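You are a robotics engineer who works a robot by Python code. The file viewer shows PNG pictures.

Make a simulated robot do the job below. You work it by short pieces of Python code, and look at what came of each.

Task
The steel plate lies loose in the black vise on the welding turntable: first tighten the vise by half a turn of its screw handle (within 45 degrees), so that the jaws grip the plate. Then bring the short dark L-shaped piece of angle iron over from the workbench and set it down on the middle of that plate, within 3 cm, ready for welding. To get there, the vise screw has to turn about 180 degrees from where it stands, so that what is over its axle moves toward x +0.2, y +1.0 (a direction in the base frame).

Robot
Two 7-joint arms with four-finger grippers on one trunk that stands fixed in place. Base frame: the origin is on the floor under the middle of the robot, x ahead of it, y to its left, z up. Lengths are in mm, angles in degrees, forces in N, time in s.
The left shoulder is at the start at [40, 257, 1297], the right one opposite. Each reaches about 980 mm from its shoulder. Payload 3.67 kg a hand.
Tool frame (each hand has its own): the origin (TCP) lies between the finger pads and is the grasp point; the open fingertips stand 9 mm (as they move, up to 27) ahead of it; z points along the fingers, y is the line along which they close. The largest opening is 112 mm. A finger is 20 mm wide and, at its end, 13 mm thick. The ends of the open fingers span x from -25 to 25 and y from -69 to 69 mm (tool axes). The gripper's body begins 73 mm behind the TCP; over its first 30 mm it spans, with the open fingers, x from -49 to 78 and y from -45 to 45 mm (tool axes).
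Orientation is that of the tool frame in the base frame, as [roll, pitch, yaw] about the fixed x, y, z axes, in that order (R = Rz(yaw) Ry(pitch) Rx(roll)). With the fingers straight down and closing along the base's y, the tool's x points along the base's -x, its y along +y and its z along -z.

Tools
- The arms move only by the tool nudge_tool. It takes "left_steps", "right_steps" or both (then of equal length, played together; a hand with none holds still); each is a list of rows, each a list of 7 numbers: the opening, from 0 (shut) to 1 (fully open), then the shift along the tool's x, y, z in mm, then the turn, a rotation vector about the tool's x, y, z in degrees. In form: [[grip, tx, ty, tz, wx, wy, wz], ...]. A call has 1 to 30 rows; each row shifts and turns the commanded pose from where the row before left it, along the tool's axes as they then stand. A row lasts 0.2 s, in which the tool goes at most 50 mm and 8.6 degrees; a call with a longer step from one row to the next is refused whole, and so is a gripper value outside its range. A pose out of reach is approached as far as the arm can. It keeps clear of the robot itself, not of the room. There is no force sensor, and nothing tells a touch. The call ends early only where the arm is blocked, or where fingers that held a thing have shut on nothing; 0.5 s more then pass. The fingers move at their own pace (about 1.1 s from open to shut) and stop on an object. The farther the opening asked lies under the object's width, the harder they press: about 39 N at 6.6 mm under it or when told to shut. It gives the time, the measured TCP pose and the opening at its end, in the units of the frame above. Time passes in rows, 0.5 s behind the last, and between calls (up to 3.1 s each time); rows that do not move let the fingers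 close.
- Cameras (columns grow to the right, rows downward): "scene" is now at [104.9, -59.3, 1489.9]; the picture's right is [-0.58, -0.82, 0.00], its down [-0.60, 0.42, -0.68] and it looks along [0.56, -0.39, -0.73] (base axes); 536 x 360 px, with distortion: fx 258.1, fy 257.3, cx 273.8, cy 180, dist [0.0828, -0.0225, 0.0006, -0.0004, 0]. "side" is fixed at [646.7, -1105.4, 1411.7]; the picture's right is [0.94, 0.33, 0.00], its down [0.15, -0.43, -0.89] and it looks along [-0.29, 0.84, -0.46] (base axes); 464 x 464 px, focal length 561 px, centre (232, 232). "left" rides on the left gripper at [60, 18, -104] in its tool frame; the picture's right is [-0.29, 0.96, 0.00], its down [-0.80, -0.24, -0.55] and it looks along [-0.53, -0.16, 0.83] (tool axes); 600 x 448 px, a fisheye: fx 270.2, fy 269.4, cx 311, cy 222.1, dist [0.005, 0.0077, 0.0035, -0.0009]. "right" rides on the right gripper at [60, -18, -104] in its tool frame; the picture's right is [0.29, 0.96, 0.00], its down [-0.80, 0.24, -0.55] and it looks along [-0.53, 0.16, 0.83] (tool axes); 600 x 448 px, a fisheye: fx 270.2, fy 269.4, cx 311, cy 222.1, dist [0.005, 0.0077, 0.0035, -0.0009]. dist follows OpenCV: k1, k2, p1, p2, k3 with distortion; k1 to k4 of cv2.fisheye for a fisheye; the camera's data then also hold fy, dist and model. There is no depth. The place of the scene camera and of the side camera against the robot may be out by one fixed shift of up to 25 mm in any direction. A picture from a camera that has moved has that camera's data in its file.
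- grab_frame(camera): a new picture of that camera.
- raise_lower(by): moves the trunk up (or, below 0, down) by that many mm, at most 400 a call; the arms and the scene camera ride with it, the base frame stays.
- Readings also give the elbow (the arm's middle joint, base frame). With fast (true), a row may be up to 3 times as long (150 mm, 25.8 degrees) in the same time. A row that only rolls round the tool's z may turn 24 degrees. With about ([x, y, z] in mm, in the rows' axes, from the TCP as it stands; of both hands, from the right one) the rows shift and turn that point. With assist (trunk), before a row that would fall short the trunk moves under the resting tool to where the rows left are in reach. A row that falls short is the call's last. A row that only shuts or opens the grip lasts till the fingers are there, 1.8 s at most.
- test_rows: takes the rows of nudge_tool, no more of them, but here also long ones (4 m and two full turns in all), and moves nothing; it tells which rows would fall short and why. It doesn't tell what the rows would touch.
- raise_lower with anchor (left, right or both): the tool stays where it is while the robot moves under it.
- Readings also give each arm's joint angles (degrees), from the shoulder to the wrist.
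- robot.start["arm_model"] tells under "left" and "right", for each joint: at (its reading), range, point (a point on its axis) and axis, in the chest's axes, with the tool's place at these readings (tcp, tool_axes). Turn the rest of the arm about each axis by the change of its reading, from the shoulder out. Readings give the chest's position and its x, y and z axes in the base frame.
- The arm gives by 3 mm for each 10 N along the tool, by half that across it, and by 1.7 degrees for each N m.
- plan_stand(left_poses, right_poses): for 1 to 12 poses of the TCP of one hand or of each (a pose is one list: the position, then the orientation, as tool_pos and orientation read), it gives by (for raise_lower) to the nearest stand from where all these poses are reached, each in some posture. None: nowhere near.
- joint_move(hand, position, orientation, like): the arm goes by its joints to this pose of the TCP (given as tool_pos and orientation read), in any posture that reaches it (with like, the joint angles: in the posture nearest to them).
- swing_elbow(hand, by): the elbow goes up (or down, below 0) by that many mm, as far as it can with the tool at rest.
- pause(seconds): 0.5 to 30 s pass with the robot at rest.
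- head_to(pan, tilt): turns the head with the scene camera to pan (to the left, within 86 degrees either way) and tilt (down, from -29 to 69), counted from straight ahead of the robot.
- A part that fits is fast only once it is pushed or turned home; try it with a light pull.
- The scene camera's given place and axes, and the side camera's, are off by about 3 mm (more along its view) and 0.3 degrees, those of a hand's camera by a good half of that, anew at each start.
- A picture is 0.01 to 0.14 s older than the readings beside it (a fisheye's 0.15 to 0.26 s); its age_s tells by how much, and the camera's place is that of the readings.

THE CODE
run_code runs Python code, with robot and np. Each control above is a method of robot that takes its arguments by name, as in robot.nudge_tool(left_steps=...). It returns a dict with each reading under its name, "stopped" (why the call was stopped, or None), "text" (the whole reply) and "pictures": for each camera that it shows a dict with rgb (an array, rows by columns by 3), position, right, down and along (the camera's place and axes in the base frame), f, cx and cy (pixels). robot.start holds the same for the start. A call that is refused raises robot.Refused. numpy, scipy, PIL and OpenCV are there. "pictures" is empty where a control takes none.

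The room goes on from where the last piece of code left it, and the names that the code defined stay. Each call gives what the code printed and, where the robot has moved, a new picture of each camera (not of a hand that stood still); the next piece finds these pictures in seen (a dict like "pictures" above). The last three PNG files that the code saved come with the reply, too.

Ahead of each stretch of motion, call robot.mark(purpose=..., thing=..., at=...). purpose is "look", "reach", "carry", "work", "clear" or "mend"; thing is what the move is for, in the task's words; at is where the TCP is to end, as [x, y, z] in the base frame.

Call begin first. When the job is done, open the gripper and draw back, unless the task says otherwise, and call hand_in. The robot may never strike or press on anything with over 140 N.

Request:
begin()

```text
The code runs in /workdir/runs/start0.
t: 0.0
left_tool_pos: [505.0, -55.7, 1173.3]
left_orientation: [179.9, -0.1, -179.9]
left_gripper_width: 112.1
left_joint angles: [87.9, 15.0, -74.2, 93.3, 88.7, -105.2, 77.9]
left_elbow: [385.6, 318.6, 1295.2]
right_tool_pos: [384.5, -537.0, 1227.3]
right_orientation: [180.0, 0.0, -180.0]
right_gripper_width: 112.0
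right_joint angles: [30.8, 120.7, -25.6, 114.1, 117.2, -87.1, 8.6]
right_elbow: [-19.7, -568.2, 1454.1]
trunk travel left (down, up): [-418.0, 96.0]
chest position: [4.8, -3.0, 1296.2]
chest axes: [[1.0, 0.0, -0.0037], [0.0, 1.0, 0.0022], [0.0037, -0.0022, 1.0]]
head pan, tilt: [-35.3, 46.7]
at 0 s; pictures: scene, right, left, side
```

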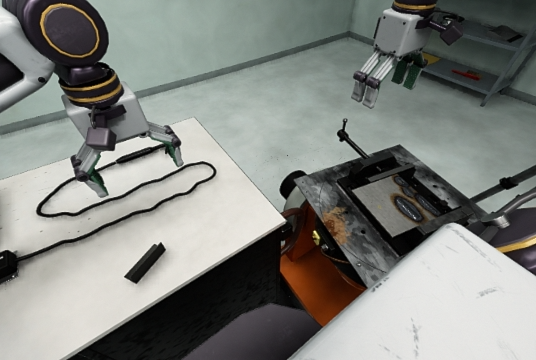

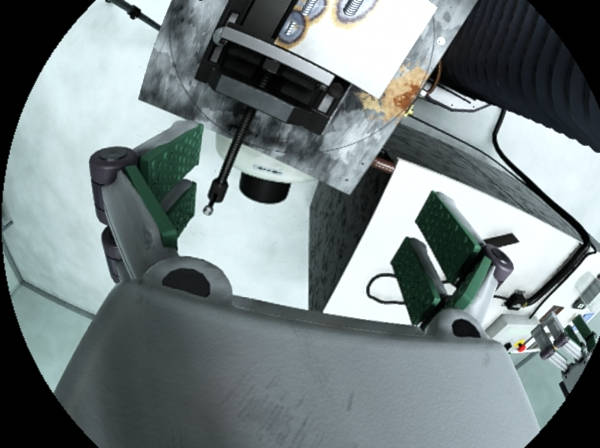

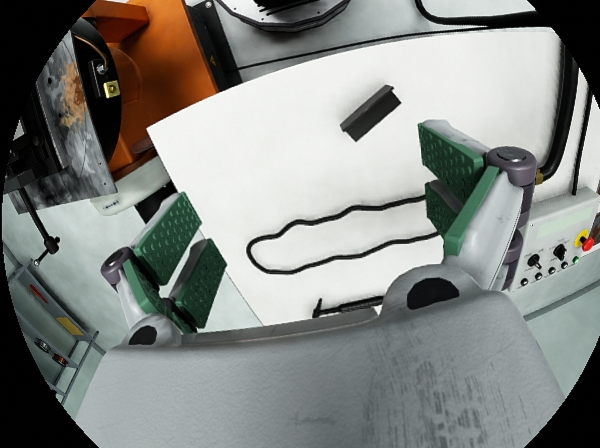

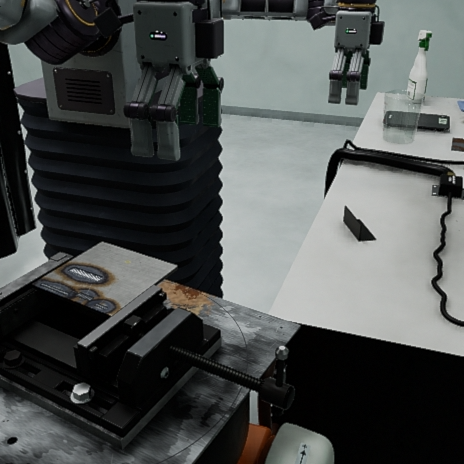

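```python
import numpy as np, cv2
from PIL import Image
S=robot.start
print(S.keys())
for k,v in S.items():
    if k not in('pictures',): print(k, v)
P=S['pictures']
for k,p in P.items():
    print(k,{a:(b if a!='rgb' else b.shape) for a,b in p.items()})
def crop(p,box,s,name,gamma=1.0):
    im=p['rgb'][box[1]:box[3],box[0]:box[2]].astype(np.float32)/255
    im=(im**gamma*255).astype(np.uint8)
    im=cv2.resize(im,None,fx=s,fy=s,interpolation=cv2.INTER_CUBIC)
    Image.fromarray(im).save(name)
crop(P['side'],(0,220,340,464),3.5,'a.png',0.6)
crop(P['scene'],(270,100,500,300),5,'b.png',0.6)
crop(P['right'],(130,0,460,240),3.5,'c.png',0.7)
```

```text
dict_keys(['stopped', 'text', 't', 'left_tool_pos', 'left_orientation', 'left_gripper_width', 'left_joint angles', 'left_elbow', 'right_tool_pos', 'right_orientation', 'right_gripper_width', 'right_joint angles', 'right_elbow', 'trunk travel left (down, up)', 'chest position', 'chest axes', 'head pan, tilt', 'pictures', 'arm_model'])
stopped None
text t: 0.0
left_tool_pos: [505.0, -55.7, 1173.3]
left_orientation: [179.9, -0.1, -179.9]
left_gripper_width: 112.1
left_joint angles: [87.9, 15.0, -74.2, 93.3, 88.7, -105.2, 77.9]
left_elbow: [385.6, 318.6, 1295.2]
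right_tool_pos: [384.5, -537.0, 1227.3]
right_orientation: [180.0, 0.0, -180.0]
right_gripper_width: 112.0
right_joint angles: [30.8, 120.7, -25.6, 114.1, 117.2, -87.1, 8.6]
right_elbow: [-19.7, -568.2, 1454.1]
trunk travel left (down, up): [-418.0, 96.0]
chest position: [4.8, -3.0, 1296.2]
chest axes: [[1.0, 0.0, -0.0037], [0.0, 1.0, 0.0022], [0.0037, -0.0022, 1.0]]
head pan, tilt: [-35.3, 46.7]
t 0.0
left_tool_pos [505.0, -55.7, 1173.3]
left_orientation [179.9, -0.1, -179.9]
left_gripper_width 112.1
left_joint angles [87.9, 15.0, -74.2, 93.3, 88.7, -105.2, 77.9]
left_elbow [385.6, 318.6, 1295.2]
right_tool_pos [384.5, -537.0, 1227.3]
right_orientation [180.0, 0.0, -180.0]
right_gripper_width 112.0
right_joint angles [30.8, 120.7, -25.6, 114.1, 117.2, -87.1, 8.6]
right_elbow [-19.7, -568.2, 1454.1]
trunk travel left (down, up) [-418.0, 96.0]
chest position [4.8, -3.0, 1296.2]
chest axes [[1.0, 0.0, -0.0037], [0.0, 1.0, 0.0022], [0.0037, -0.0022, 1.0]]
head pan, tilt [-35.3, 46.7]
arm_model {'left': {'at': [87.94, 15.01, -74.23, 93.34, 88.7, -105.22, 77.94], 'range': [[-66.0, 170.0], [-23.0, 147.0], [-147.0, 147.0], [2.0, 144.0], [-164.0, 164.0], [-115.0, 115.0], [-172.0, 172.0]], 'point': [[35.2, 183.9, 0.6], [35.2, 259.4, 0.5], [137.0, 286.7, -2.9], [382.8, 320.4, -2.1], [440.2, 206.5, 31.5], [494.9, -49.6, 104.1], [495.2, -49.7, 49.1]], 'axis': [[0.0, -1.0, 0.0022], [0.0323, 0.0022, 0.9995], [-0.9654, -0.2589, 0.0318], [0.0393, -0.2647, -0.9635], [-0.2013, 0.9424, -0.2671], [-0.9776, -0.2104, -0.0056], [-0.0064, 0.0035, 1.0]], 'slides': [False, False, False, False, False, False, False], 'tcp': [496.3, -50.3, -117.4], 'tool_axes': [[-1.0, -0.0015, -0.0064], [-0.0014, 1.0, -0.0035], [0.0064, -0.0035, -1.0]]}, 'right': {'at': [30.79, 120.67, -25.59, 114.07, 117.23, -87.07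, 8.62], 'range': [[-66.0, 170.0], [-23.0, 147.0], [-147.0, 147.0], [2.0, 144.0], [-164.0, 164.0], [-115.0, 115.0], [-172.0, 172.0]], 'point': [[35.2, -178.2, 1.4], [35.2, -253.7, 1.6], [7.5, -344.3, 47.9], [-26.0, -562.8, 160.7], [105.3, -571.9, 169.8], [373.6, -531.3, 157.5], [374.0, -531.5, 102.5]], 'axis': [[0.0, -1.0, 0.0022], [-0.8571, -0.0011, -0.5151], [-0.2627, -0.8592, 0.439], [-0.0295, 0.462, 0.8864], [0.9877, 0.1496, -0.0451], [0.1499, -0.9887, 0.004], [0.0065, -0.0031, -1.0]], 'slides': [False, False, False, False, False, False, False], 'tcp': [375.1, -532.0, -64.0], 'tool_axes': [[-1.0, 0.0, -0.0065], [0.0, 1.0, -0.0031], [0.0065, -0.0031, -1.0]]}}
scene {'position': array([ 104.9,  -59.3, 1489.9]), 'right': array([-5.772e-01, -8.166e-01,  4.000e-04]), 'down': array([-0.5966,  0.4214, -0.683 ]), 'along': array([ 0.5576, -0.3944, -0.7304]), 'f': 258.1, 'cx': 273.8, 'cy': 180.0, 'fy': 257.3, 'dist': array([ 0.0828, -0.0225,  0.0006, -0.0004,  0.    ]), 'model': 'radial', 'age_s': 0.091, 'rgb': (360, 536, 3)}
right {'position': array([ 323.5, -555.7, 1329.1]), 'right': array([-0.2879,  0.9577, -0.0012]), 'down': array([0.7973, 0.2403, 0.5536]), 'along': array([ 0.5304,  0.1585, -0.8328]), 'f': 270.2, 'cx': 311.0, 'cy': 222.1, 'fy': 269.4, 'dist': array([ 0.005 ,  0.0077,  0.0035, -0.0009]), 'model': 'fisheye', 'age_s': 0.19, 'rgb': (448, 600, 3)}
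left {'position': array([ 446.1,  -37.1, 1279.1]), 'right': array([ 2.866e-01,  9.580e-01, -3.000e-04]), 'down': array([ 0.7983, -0.2386,  0.5529]), 'along': array([ 0.5297, -0.1587, -0.8332]), 'f': 270.2, 'cx': 311.0, 'cy': 222.1, 'fy': 269.4, 'dist': array([ 0.005 ,  0.0077,  0.0035, -0.0009]), 'model': 'fisheye', 'age_s': 0.198, 'rgb': (448, 600, 3)}
side {'position': array([  646.7, -1105.4,  1411.7]), 'right': array([0.9444, 0.3289, 0.    ]), 'down': array([ 0.1506, -0.4325, -0.889 ]), 'along': array([-0.2924,  0.8395, -0.458 ]), 'f': 561.1, 'cx': 232.0, 'cy': 232.0, 'age_s': 0.095, 'rgb': (464, 464, 3)}
at 0 s; pictures: a.png, b.png, c.png
```

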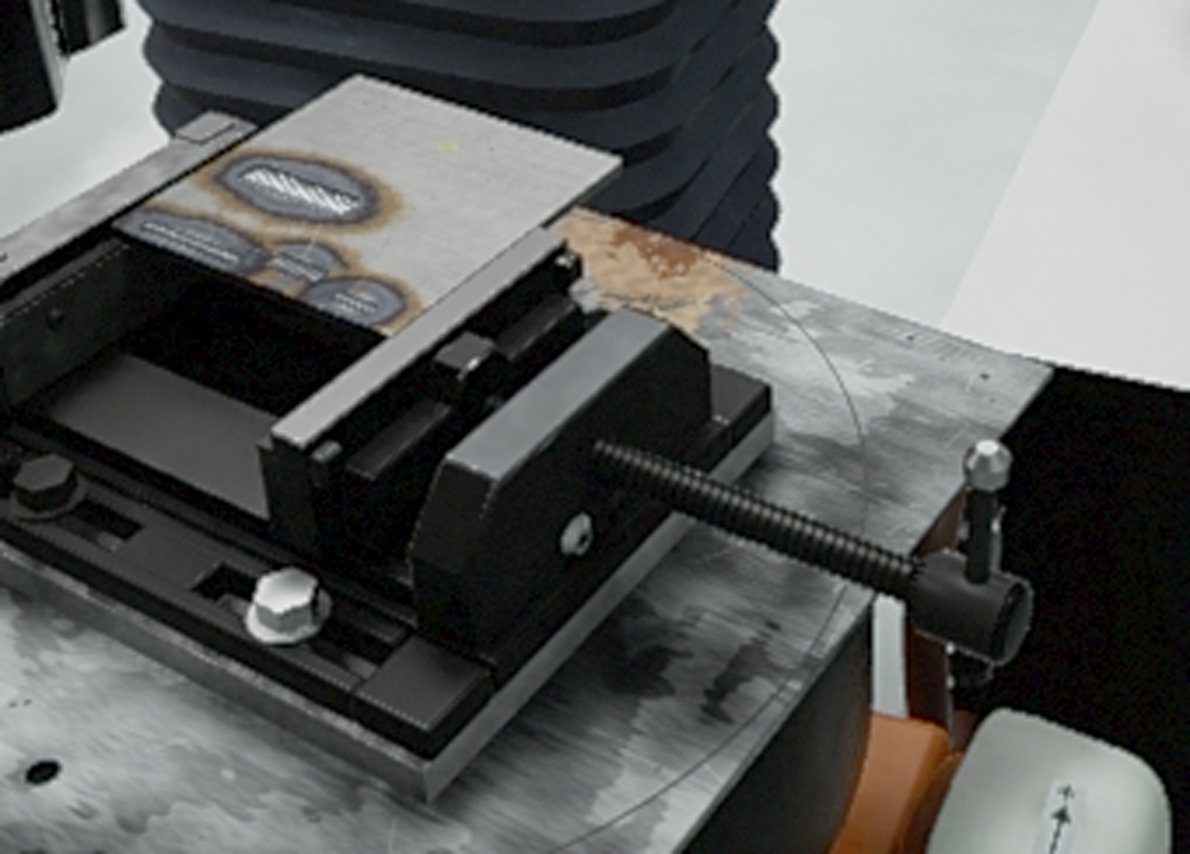

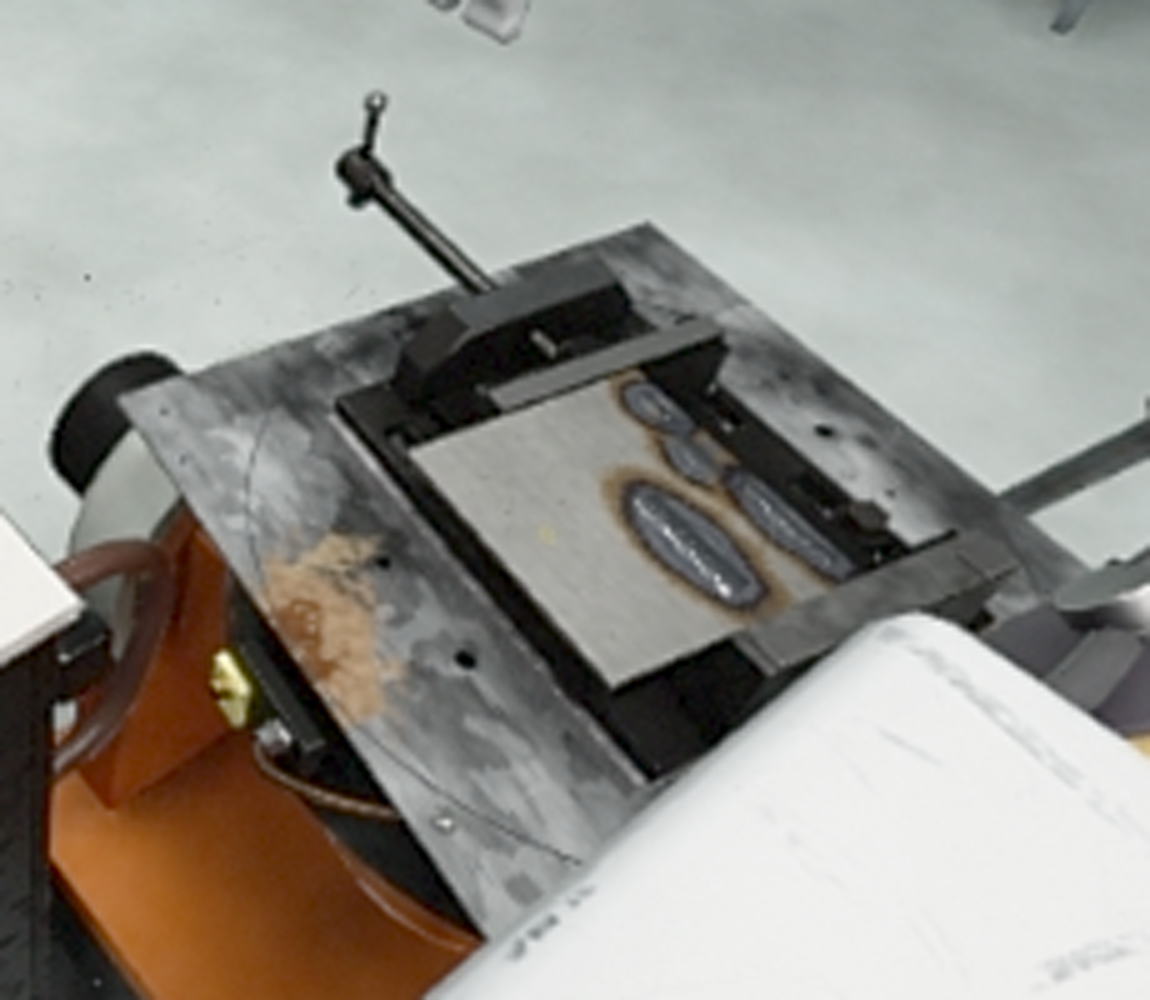

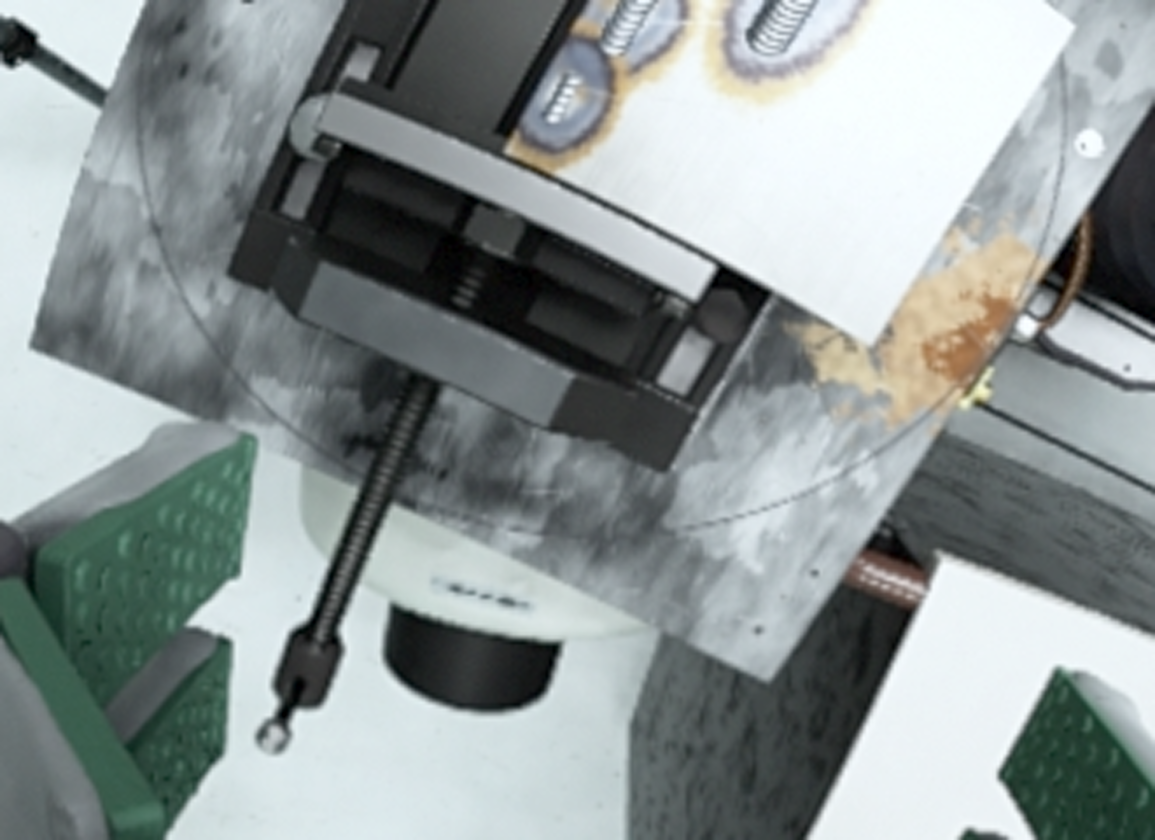

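```python
from scipy.spatial.transform import Rotation as Rot
from scipy.optimize import least_squares
def Kmat(p): return np.array([[p['f'],0,p['cx']],[0,p.get('fy',p['f']),p['cy']],[0,0,1.]])
def Rc(p):
    R=np.array([p['right'],p['down'],p['along']]).T
    u,s,vt=np.linalg.svd(R); return u@vt
def ray(p,uv):
    uv=np.array(uv,float).reshape(1,1,2)
    m=p.get('model')
    if m=='fisheye': n=cv2.fisheye.undistortPoints(uv,Kmat(p),np.array(p['dist'],float))[0,0]
    elif m: n=cv2.undistortPoints(uv,Kmat(p),np.array(p['dist'],float))[0,0]
    else: n=np.array([(uv[0,0,0]-p['cx'])/p['f'],(uv[0,0,1]-p['cy'])/p['f']])
    d=Rc(p)@np.array([n[0],n[1],1]); return np.array(p['position'],float),d/np.linalg.norm(d)
def proj(p,X):
    X=np.atleast_2d(np.array(X,float)); c=(X-p['position'])@Rc(p)
    m=p.get('model'); z=np.zeros(3)
    if m=='fisheye':
        r=np.hypot(c[:,0],c[:,1]); th=np.arctan2(r,c[:,2]); k=p['dist']
        td=th*(1+k[0]*th**2+k[1]*th**4+k[2]*th**6+k[3]*th**8)
        o=np.c_[p['f']*td*c[:,0]/r+p['cx'],p['fy']*td*c[:,1]/r+p['cy']]
    else:
        o=cv2.projectPoints(c.reshape(-1,1,3),z,z,Kmat(p),np.array(p['dist'],float) if m else None)[0].reshape(-1,2)
    return o
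def tri(obs):
    A=np.zeros((3,3));b=np.zeros(3);rs=[ray(p,uv) for p,uv in obs]
    for o,d in rs:
        M=np.eye(3)-np.outer(d,d);A+=M;b+=M@o
    X=np.linalg.solve(A,b)
    return X,[float(np.linalg.norm(np.cross(X-o,d))) for o,d in rs]
def onz(p,uv,z):
    o,d=ray(p,uv); return o+d*(z-o[2])/d[2]
def cropg(p,box,s,name=None,gamma=1.0,pts=None,step=10):
    im=p['rgb'][box[1]:box[3],box[0]:box[2]].astype(np.float32)/255
    im=(im**gamma*255).astype(np.uint8)
    im=cv2.resize(im,None,fx=s,fy=s,interpolation=cv2.INTER_CUBIC).copy()
    for x in range((box[0]+step-1)//step*step,box[2],step):
        X=int((x-box[0]+.5)*s); cv2.line(im,(X,0),(X,8),(255,0,0),1); cv2.putText(im,str(x),(X-12,20),0,0.4,(255,0,0),1)
    for y in range((box[1]+step-1)//step*step,box[3],step):
        Y=int((y-box[1]+.5)*s); cv2.line(im,(0,Y),(8,Y),(255,0,0),1); cv2.putText(im,str(y),(10,Y+4),0,0.4,(255,0,0),1)
    if pts is not None:
        for u,v in pts:
            cv2.circle(im,(int((u-box[0]+.5)*s),int((v-box[1]+.5)*s)),2,(255,0,255),-1)
    if name: Image.fromarray(im).save(name)
    return im
P0=P
cropg(P['side'],(230,335,320,425),10,'a.png',0.5)
cropg(P['scene'],(325,105,385,165),14,'b.png',0.6)
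a=cropg(P['right'],(190,160,250,225),10,None,0.7); b=cropg(P['left'],(15,210,75,275),10,None,0.7)
Image.fromarray(np.hstack([a,b])).save('c.png')
```

```text
at 0 s; pictures: a.png, b.png, c.png
```

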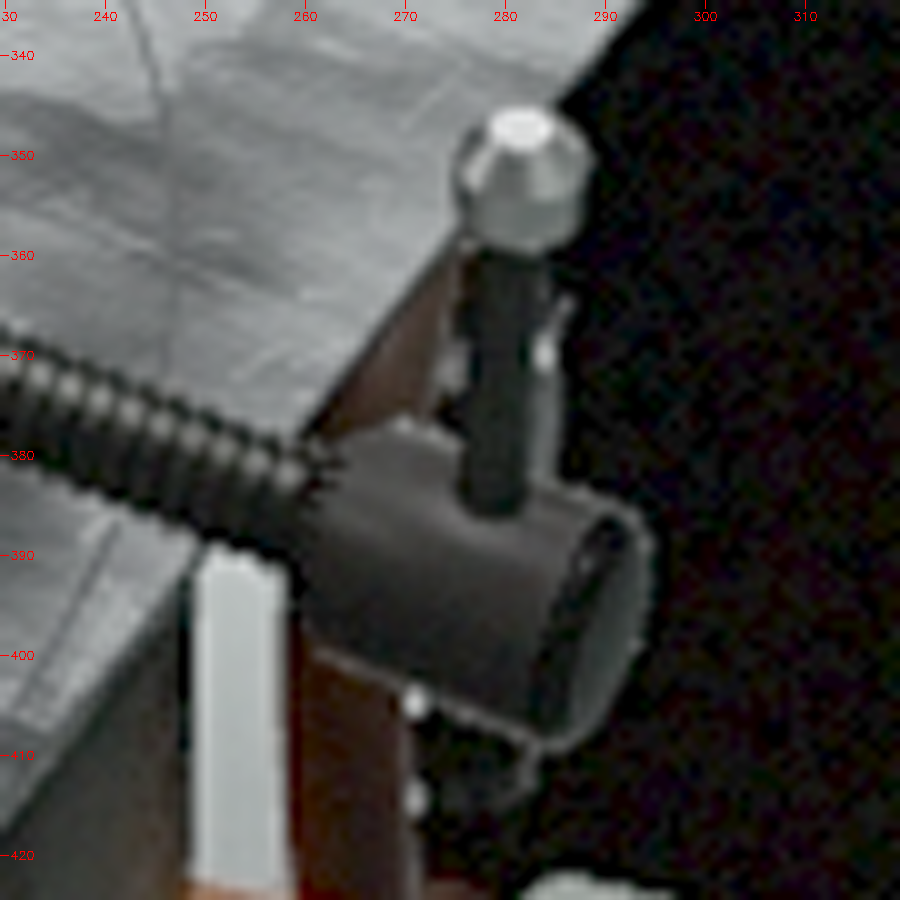

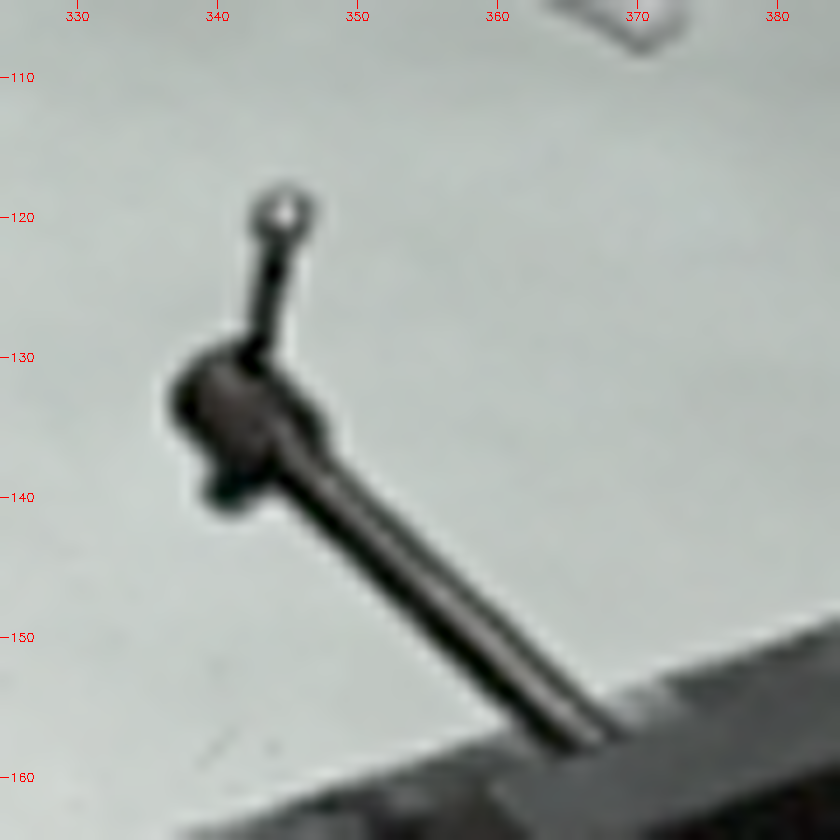

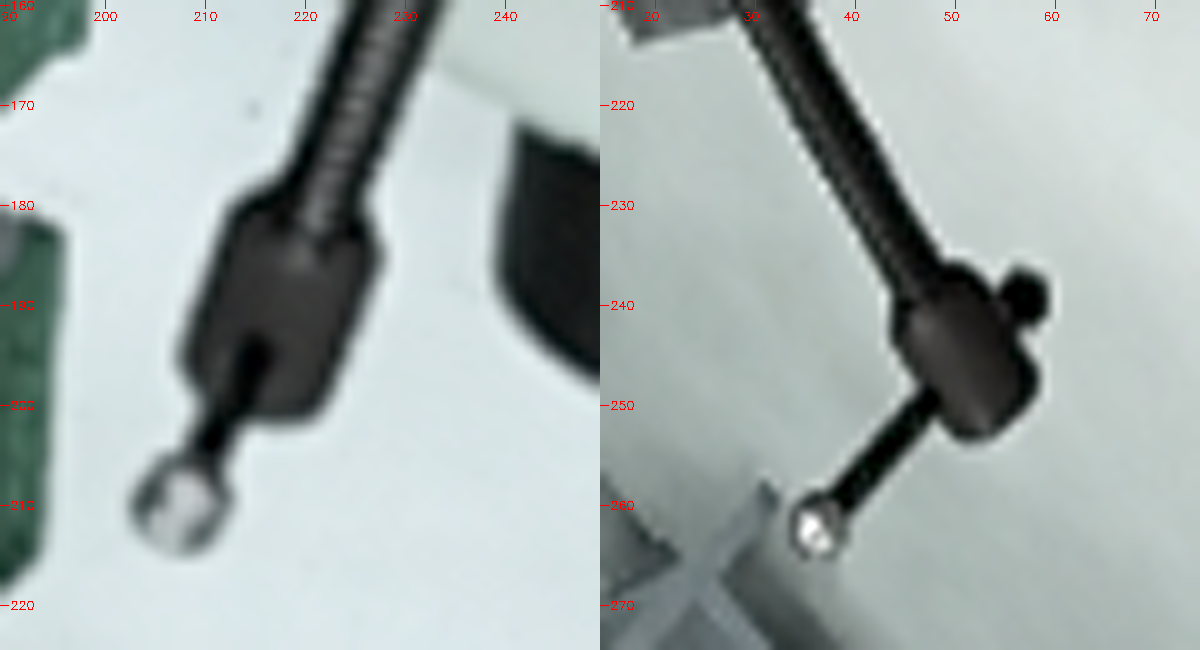

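```python
ball={'side':(281.5,352.3),'scene':(344.6,119.9),'right':(207.5,209.7),'left':(36.3,262.2)}
import itertools
for c in [('side','scene'),('right','left'),('side','right'),('scene','right'),('side','scene','right','left')]:
    print(c,tri([(P[k],ball[k]) for k in c]))
cropg(P['side'],(0,230,320,460),4,'a.png',0.7,step=20)
cropg(P['scene'],(270,130,500,300),5.5,'b.png',0.7)
cropg(P['right'],(130,0,460,220),4,'c.png',0.8,step=20)
```

```text
('side', 'scene') (array([ 542.07635242, -640.60644636, 1023.98126864]), [1.3471434236675353, 1.3471434236674678])
('right', 'left') (array([ 535.68343999, -638.76085771, 1032.45297446]), [1.901137109039285, 1.9011371090391709])
('side', 'right') (array([ 540.49354532, -640.71943569, 1022.92335889]), [0.3617011775863442, 0.36170117758653747])
('scene', 'right') (array([ 542.03690451, -640.70260012, 1023.17080068]), [1.7485733236829426, 1.7485733236832175])
('side', 'scene', 'right', 'left') (array([ 539.85818562, -641.16448484, 1026.93086327]), [2.9220810248437252, 3.722297106503934, 2.352714465918021, 5.70861359275919])
at 0 s; pictures: a.png, b.png, c.png
```

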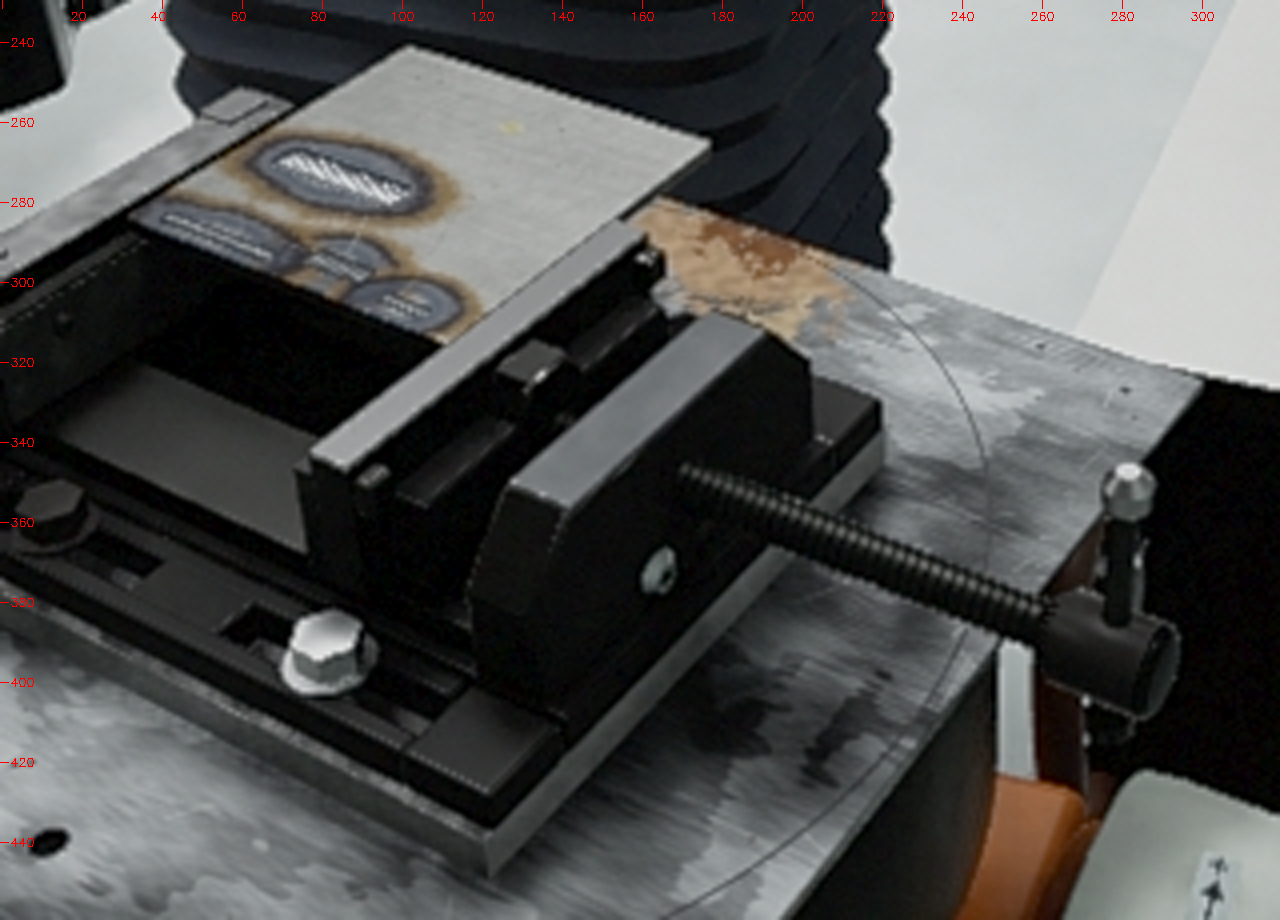

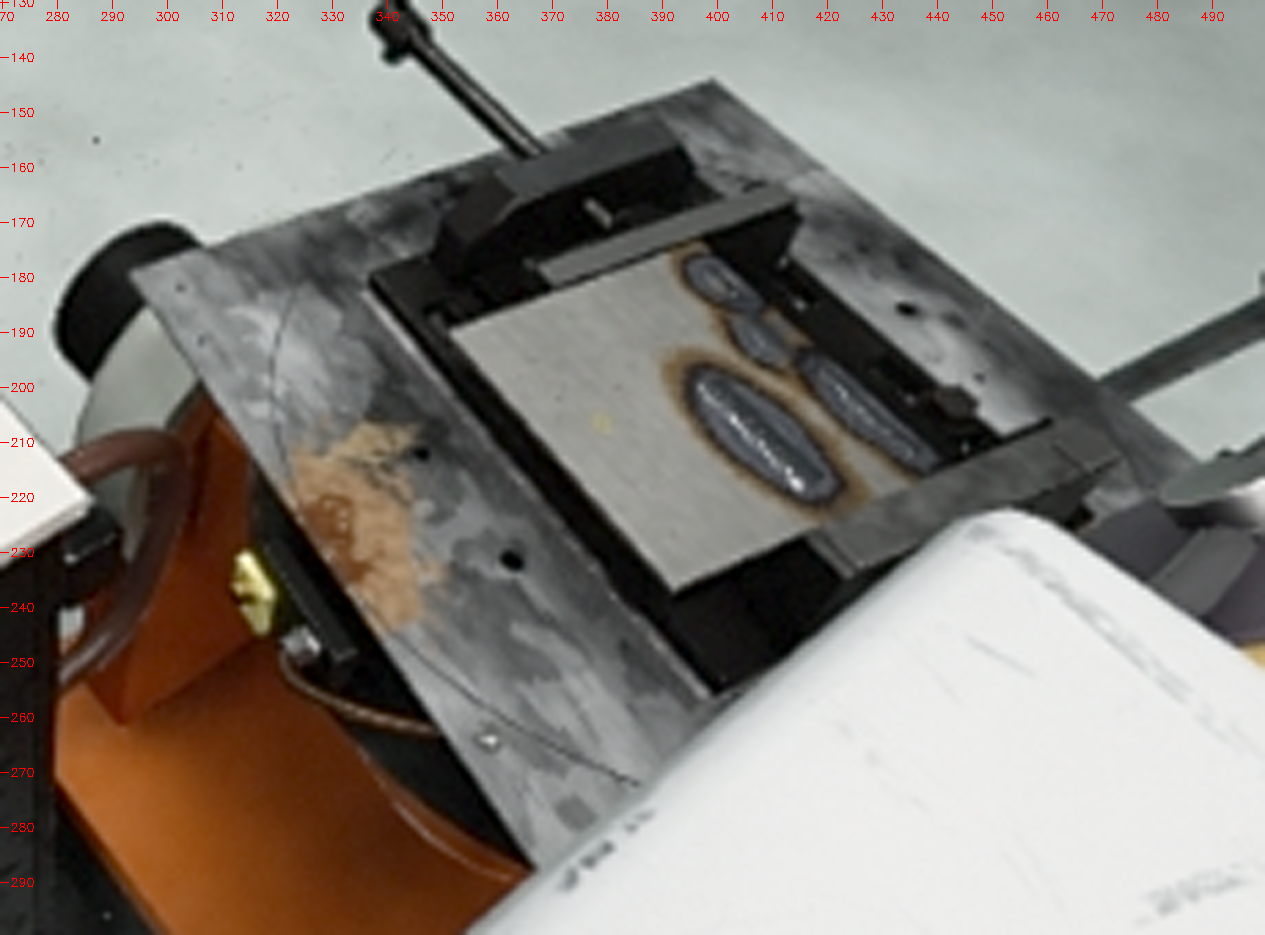

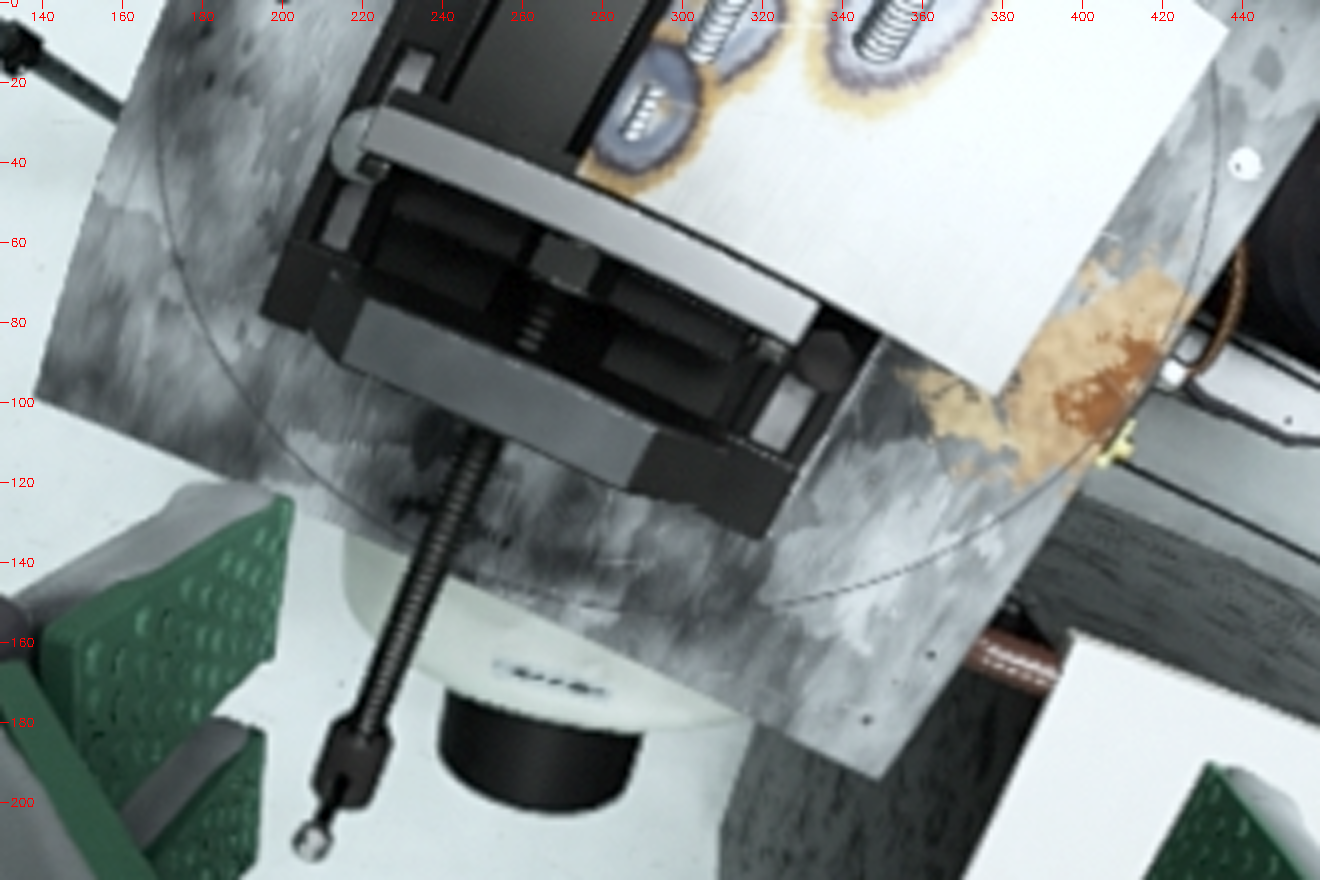

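```python
a=cropg(P['side'],(330,195,390,255),10,None,0.5); b=cropg(P['scene'],(115,232,175,292),10,None,0.5)
Image.fromarray(np.hstack([a,b])).save('a.png')
cropg(P['left'],(330,75,412,150),11,'b.png',0.5)
cropg(P['left'],(0,0,220,280),4,'c.png',0.7,step=20)
```

```text
at 0 s; pictures: a.png, b.png, c.png
```

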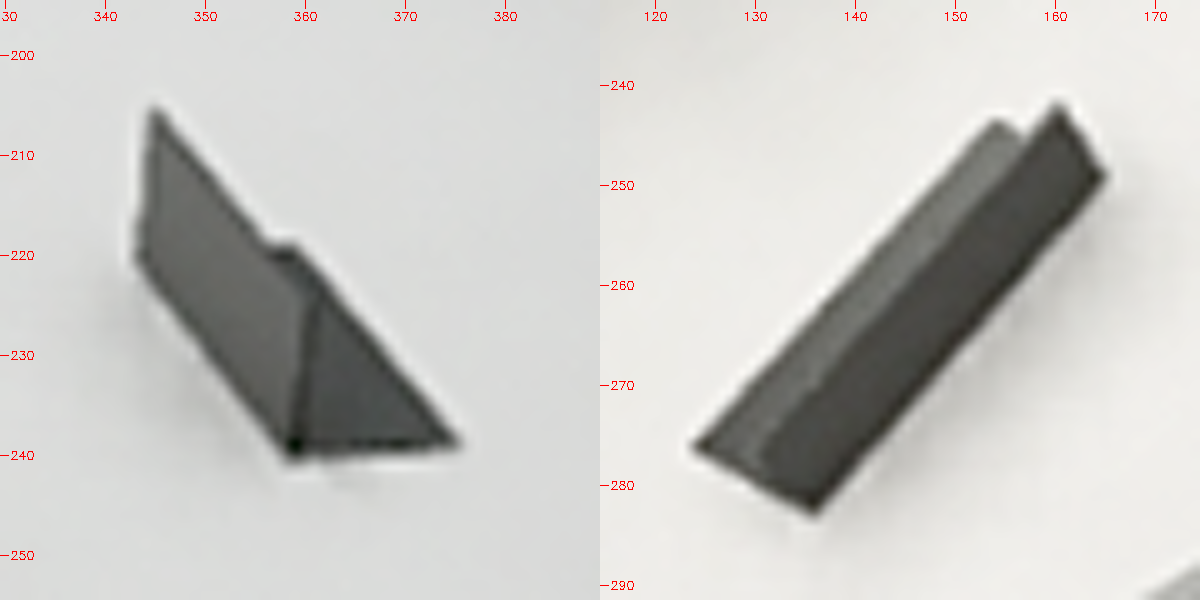

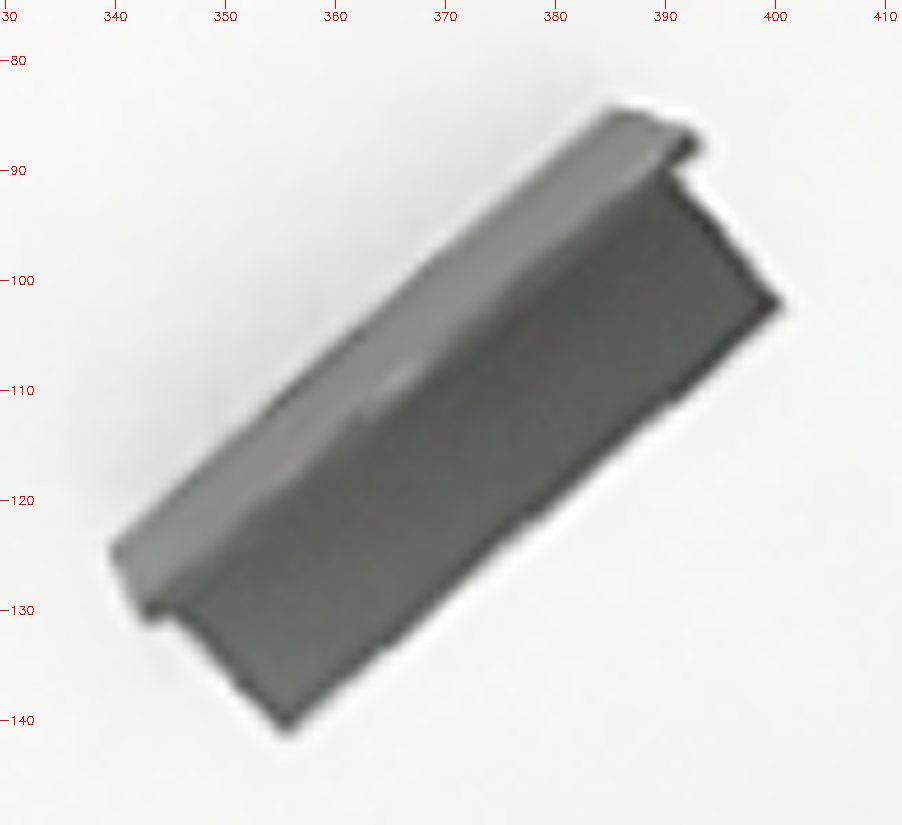

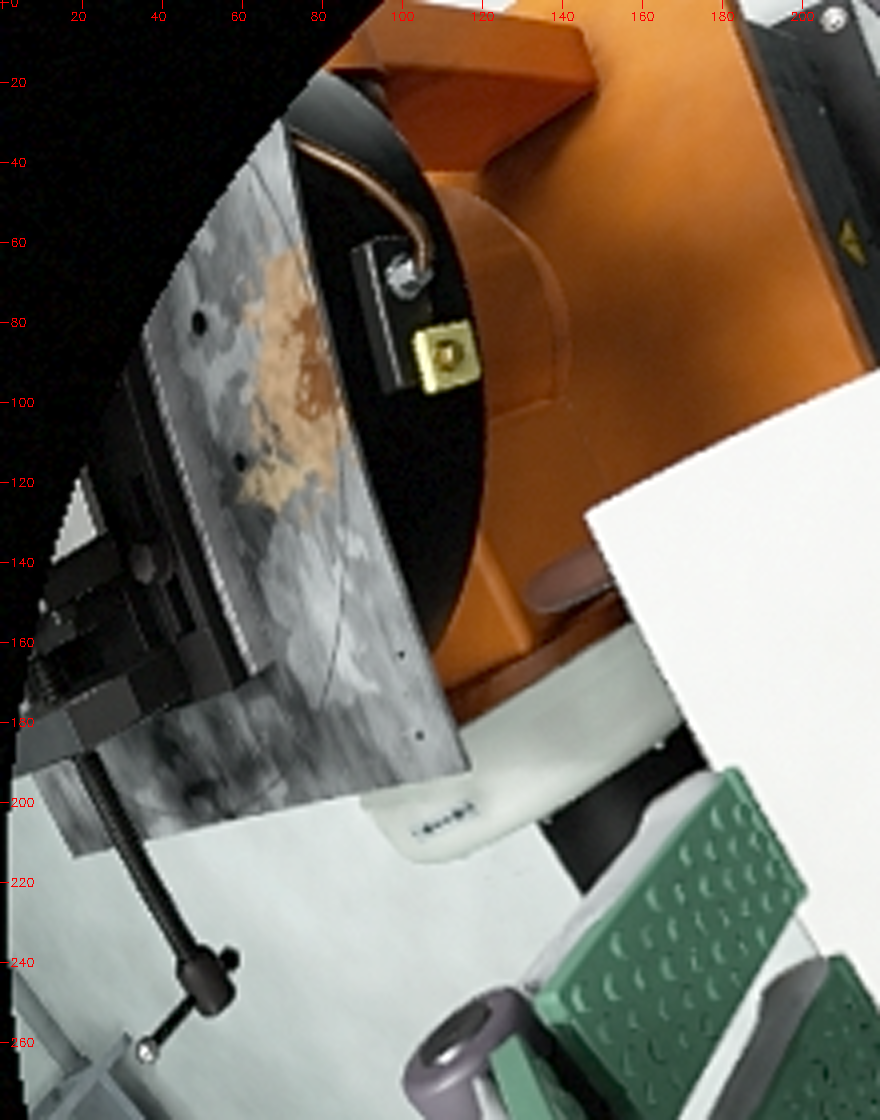

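```python
obs={
'ball':ball,
'ball2':{'scene':(341.0,139.4),'left':(56.8,239.1),'side':(276.8,409.5)},
'pA':{'side':(102,240.75),'scene':(392.05,236.95),'right':(436.75,7)},
'pB':{'side':(177.25,264.25),'scene':(351.1,189.7),'right':(378.75,98.75),'left':(23.75,133.25)},
'pC':{'side':(110.25,315.5),'scene':(397.1,173.3),'right':(273.75,43)},
'T1':{'side':(300.25,324.25),'scene':(293.3,178.95),'right':(349.25,194.5),'left':(117,192)},
'T2':{'scene':(399.1,144.05),'right':(138,98.75),'left':(18.25,213.75)},
'd1':{'side':(281,327),'scene':(302.4,181.9),'right':(346.25,179.5),'left':(104.5,183.25)},
'd2':{'side':(259.75,315.75),'scene':(306.2,191.5),'right':(362.25,163.25),'left':(99.75,163)},
'h1':{'scene':(346,211.9),'left':(59.5,114.75)},
'h2':{'scene':(362.6,231.3),'left':(49.25,80.25)},
'wb':{'scene':(358.4,264),'right':(440.75,40.25)},
'bc':{'scene':(286.4,220.2),'right':(397.5,157),'left':(146,127.75)},
'a_top_p':{'side':(345,205),'scene':(130,276.5),'left':(393.3,87.5)},
'a_bot_p':{'side':(343,220.3),'scene':(136,283.5),'left':(385.5,84)},
'a_out_p':{'side':(359,219),'scene':(123.5,276),'left':(401,102.3)},
'a_top_m':{'side':(361.3,224),'scene':(160.3,241.7),'left':(343,131)},
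'a_bot_m':{'side':(358.3,241),'scene':(165.2,249.2),'left':(339.5,124.5)},
'a_out_m':{'side':(375.5,238.6),'scene':(154,243.3),'left':(355.5,141.3)},
}
def adj(p,dp,dr):
    q=dict(p); R=Rot.from_rotvec(np.radians(dr)).as_matrix()@Rc(p)
    q['position']=np.array(p['position'])+dp; q['right'],q['down'],q['along']=R.T
    return q
names=list(obs); cams=['side','scene','right','left']
X0=np.array([tri([(P0[k],uv) for k,uv in obs[n].items()])[0] for n in names])
def unpack(x,shared=True):
    sh=x[:3]; C={}
    for i,k in enumerate(cams):
        v=x[3+6*i:9+6*i]; C[k]=adj(P0[k],v[:3]+(sh if k in('side','scene') else 0),v[3:])
    return C,x[27:].reshape(-1,3)
def res(x,sp=3):
    C,X=unpack(x); r=[x[:3]/12]
    for i,k in enumerate(cams):
        v=x[3+6*i:9+6*i]; h=k in('left','right')
        r+= [v[:3]/(1.5 if h else sp),v[3:]/(0.2 if h else 0.3)]
    for n,Xi in zip(names,X):
        for k,uv in obs[n].items(): r.append((proj(C[k],Xi)[0]-uv)/0.5)
    return np.concatenate(r)
np.set_printoptions(precision=2,suppress=True,linewidth=150)
for sp in (12,3):
    sol=least_squares(res,np.r_[np.zeros(27),X0.ravel()],args=(sp,))
    C0,X=unpack(sol.x); print(sp,sol.cost,sol.x[:3],'\n',sol.x[3:27].reshape(4,6))
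    W=dict(zip(names,X))
    for n in names: print(n,W[n],{k:(proj(C0[k],W[n])[0]-uv).round(1).tolist() for k,uv in obs[n].items()})
```

```text
12 12.65919989876217 [-2.53  2.45  1.9 ] 
 [[-1.97  3.47 -1.18 -0.   -0.16 -0.  ]
 [-0.56 -1.02  3.09  0.09  0.07 -0.08]
 [-0.24  0.18  2.16  0.08 -0.05  0.02]
 [ 0.28 -0.22 -2.19  0.23  0.    0.07]]
ball [ 538.51 -639.55 1027.69] {'side': [0.0, -0.1], 'scene': [0.3, -0.0], 'right': [-0.0, 0.1], 'left': [0.2, -0.2]}
ball2 [ 537.52 -643.59  949.83] {'scene': [0.2, 0.0], 'left': [0.2, 0.2], 'side': [-0.1, -0.0]}
pA [ 196.78 -436.52  997.17] {'side': [-0.4, 0.2], 'scene': [-0.2, -0.3], 'right': [0.2, 0.1]}
pB [ 338.54 -464.84  998.75] {'side': [-0.0, -0.0], 'scene': [0.2, 0.0], 'right': [-0.0, 0.1], 'left': [0.0, -0.1]}
pC [ 310.2  -604.81  997.08] {'side': [0.4, -0.2], 'scene': [-0.4, 0.5], 'right': [-0.4, -0.4]}
T1 [ 516.47 -425.67  908.12] {'side': [0.1, 0.2], 'scene': [-0.1, 0.0], 'right': [0.4, -0.2], 'left': [-0.3, 0.3]}
T2 [ 435.4  -832.8   906.63] {'scene': [0.1, 0.1], 'right': [-0.0, 0.2], 'left': [-0.1, -0.1]}
d1 [ 490.77 -441.68  908.48] {'side': [-0.2, -0.0], 'scene': [0.0, -0.3], 'right': [0.0, -0.0], 'left': [0.3, 0.1]}
d2 [ 453.58 -425.99  908.91] {'side': [-0.0, 0.1], 'scene': [0.2, -0.3], 'right': [0.2, -0.1], 'left': [0.1, 0.1]}
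h1 [ 332.96 -465.79  909.98] {'scene': [0.0, -0.1], 'left': [0.0, -0.0]}
h2 [ 265.68 -455.92  909.05] {'scene': [0.0, -0.1], 'left': [0.0, -0.1]}
wb [ 211.68 -379.86  907.66] {'scene': [0.0, 0.0], 'right': [-0.0, 0.0]}
bc [ 439.8  -343.92  843.1 ] {'scene': [0.1, 0.1], 'right': [-0.3, 0.5], 'left': [-0.1, -0.4]}
a_top_p [506.24  67.15 888.99] {'side': [0.1, 0.1], 'scene': [-0.7, -0.1], 'left': [-0.5, -0.2]}
a_bot_p [504.64  66.96 850.62] {'side': [-0.2, 0.1], 'scene': [-0.1, -0.1], 'left': [0.0, 0.0]}
a_out_p [538.89  85.48 851.83] {'side': [0.2, -0.2], 'scene': [0.3, 0.4], 'left': [-0.0, 0.1]}
a_top_m [553.16 -18.99 889.82] {'side': [-0.2, 0.0], 'scene': [0.0, -0.0], 'left': [0.1, 0.1]}
a_bot_m [551.92 -19.83 850.06] {'side': [0.1, -0.1], 'scene': [0.3, 0.2], 'left': [0.1, 0.0]}
a_out_m [585.42  -1.69 852.61] {'side': [0.1, -0.1], 'scene': [0.2, 0.1], 'left': [0.0, -0.0]}
3 13.19691927771118 [-3.8   3.28  3.22] 
 [[-0.15  0.97 -1.22 -0.07 -0.18 -0.01]
 [-0.09 -0.76  1.42  0.04  0.03 -0.09]
 [-0.33 -0.1   2.27  0.04 -0.05  0.01]
 [ 0.39  0.05 -2.32  0.24 -0.02  0.06]]
ball [ 538.89 -640.23 1027.21] {'side': [-0.0, -0.0], 'scene': [0.3, -0.0], 'right': [-0.0, 0.1], 'left': [0.2, -0.1]}
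ball2 [ 537.93 -644.35  949.12] {'scene': [0.1, 0.1], 'left': [0.2, 0.2], 'side': [-0.1, -0.0]}
pA [ 196.38 -436.71  996.37] {'side': [-0.3, 0.3], 'scene': [-0.2, -0.3], 'right': [0.2, 0.1]}
pB [ 338.51 -465.18  998.08] {'side': [0.0, -0.0], 'scene': [0.2, -0.0], 'right': [-0.0, 0.1], 'left': [0.0, -0.1]}
pC [ 310.03 -605.44  996.47] {'side': [0.4, -0.2], 'scene': [-0.4, 0.5], 'right': [-0.4, -0.5]}
T1 [ 516.87 -426.04  907.24] {'side': [0.1, 0.2], 'scene': [-0.1, -0.0], 'right': [0.4, -0.2], 'left': [-0.2, 0.3]}
T2 [ 435.6  -834.23  905.67] {'scene': [0.0, 0.1], 'right': [-0.0, 0.2], 'left': [-0.1, -0.1]}
d1 [ 491.11 -442.08  907.6 ] {'side': [-0.2, -0.0], 'scene': [0.1, -0.3], 'right': [0.0, -0.0], 'left': [0.3, 0.1]}
d2 [ 453.84 -426.35  908.02] {'side': [-0.1, 0.1], 'scene': [0.2, -0.3], 'right': [0.2, -0.1], 'left': [0.2, 0.1]}
h1 [ 332.99 -466.22  909.07] {'scene': [0.0, -0.1], 'left': [0.0, -0.1]}
h2 [ 265.58 -456.32  908.09] {'scene': [0.0, -0.1], 'left': [0.1, -0.1]}
wb [ 211.4  -379.99  906.65] {'scene': [0.0, 0.0], 'right': [-0.0, 0.0]}
bc [ 440.03 -344.14  842.09] {'scene': [0.1, 0.1], 'right': [-0.3, 0.5], 'left': [-0.1, -0.5]}
a_top_p [506.72  67.81 887.62] {'side': [0.1, 0.1], 'scene': [-0.7, -0.1], 'left': [-0.5, -0.2]}
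a_bot_p [505.13  67.6  849.16] {'side': [-0.2, 0.1], 'scene': [-0.1, -0.1], 'left': [0.0, 0.0]}
a_out_p [539.49  86.17 850.36] {'side': [0.2, -0.2], 'scene': [0.2, 0.4], 'left': [-0.1, 0.2]}
a_top_m [553.76 -18.59 888.57] {'side': [-0.2, 0.0], 'scene': [0.0, -0.1], 'left': [0.1, 0.1]}
a_bot_m [552.53 -19.43 848.7 ] {'side': [0.1, -0.1], 'scene': [0.3, 0.1], 'left': [0.1, 0.0]}
a_out_m [586.13  -1.25 851.25] {'side': [0.1, -0.1], 'scene': [0.2, 0.1], 'left': [0.0, -0.0]}
at 0 s; pictures: none, as the robot has not moved
```

```python
lines={'right':[(228.3,160),(222.3,177),(250.5,107.5)],'left':[(31.5,210),(46,237),(21.5,188.75)],'side':[(230,374),(258,385.3)],'scene':[(346.5,138),(366.5,157.7)]}
def resl(x):
    c=W['ball']+x[0]*(W['ball2']-W['ball'])+np.array([0,x[3],0]); a,e=np.radians(x[1:3]); u=np.array([np.cos(a)*np.cos(e),np.sin(a)*np.cos(e),np.sin(e)])
    r=[]
    for k,l in lines.items():
        for uv in l:
            o,d=ray(C0[k],uv); n=np.cross(d,u); r.append((c-o)@n/np.linalg.norm(n))
    return np.array(r)
s=least_squares(resl,[0.68,-11,0,0]); print(s.x,s.fun)
hub=W['ball']+s.x[0]*(W['ball2']-W['ball'])+np.array([0,s.x[3],0]); print(hub,np.linalg.norm(hub-W['ball']))
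d=W['T1']-W['T2']; print(np.degrees(np.arctan2(d[1],d[0]))-90)
print('label',tri([(C0['right'],(267.5,169.5)),(C0['left'],(111,205)),(C0['side'],(303,456))]))
print('motor',tri([(C0['right'],(266,201)),(C0['scene'],(290,173))]))
print('pD',onz(C0['side'],(31.5,283.5),996.5))
print('ball dia',13.8/561*np.linalg.norm(W['ball']-C0['side']['position']),'hub',24/561*np.linalg.norm(hub-C0['side']['position']))
print('bench edge',[onz(C0['scene'],uv,847) for uv in [(286.4,220.2),(194,117),(60,359)]])
cropg(P0['right'],(80,100,540,360),3,'a.png',0.8,step=20)
cropg(P0['side'],(0,0,464,260),3,'b.png',0.6,step=20)
cropg(P0['scene'],(0,0,536,360),2.6,'c.png',0.6,step=20)
```

```text
[  0.7  -10.78   1.3    0.15] [-0.37  0.3  -0.08 -0.03  0.18  0.17  0.47 -0.28 -0.18  0.  ]
[ 538.22 -642.95  972.85] 54.43226323313875
-11.260802093755913
label (array([ 558.83, -577.69,  806.31]), [4.332695720734584, 1.9615565129460846, 3.957876424705117])
motor (array([ 701.42, -570.8 ,  693.9 ]), [2.120529390253792, 2.120529390253736])
pD [ 170.17 -576.59  996.5 ]
ball dia 15.015640206345715 hub 27.567065965983655
bench edge [array([ 437.79, -341.91,  847.  ]), array([1105.35, -340.61,  847.  ]), array([440.52, 227.55, 847.  ])]
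at 0 s; pictures: a.png, b.png, c.png
```

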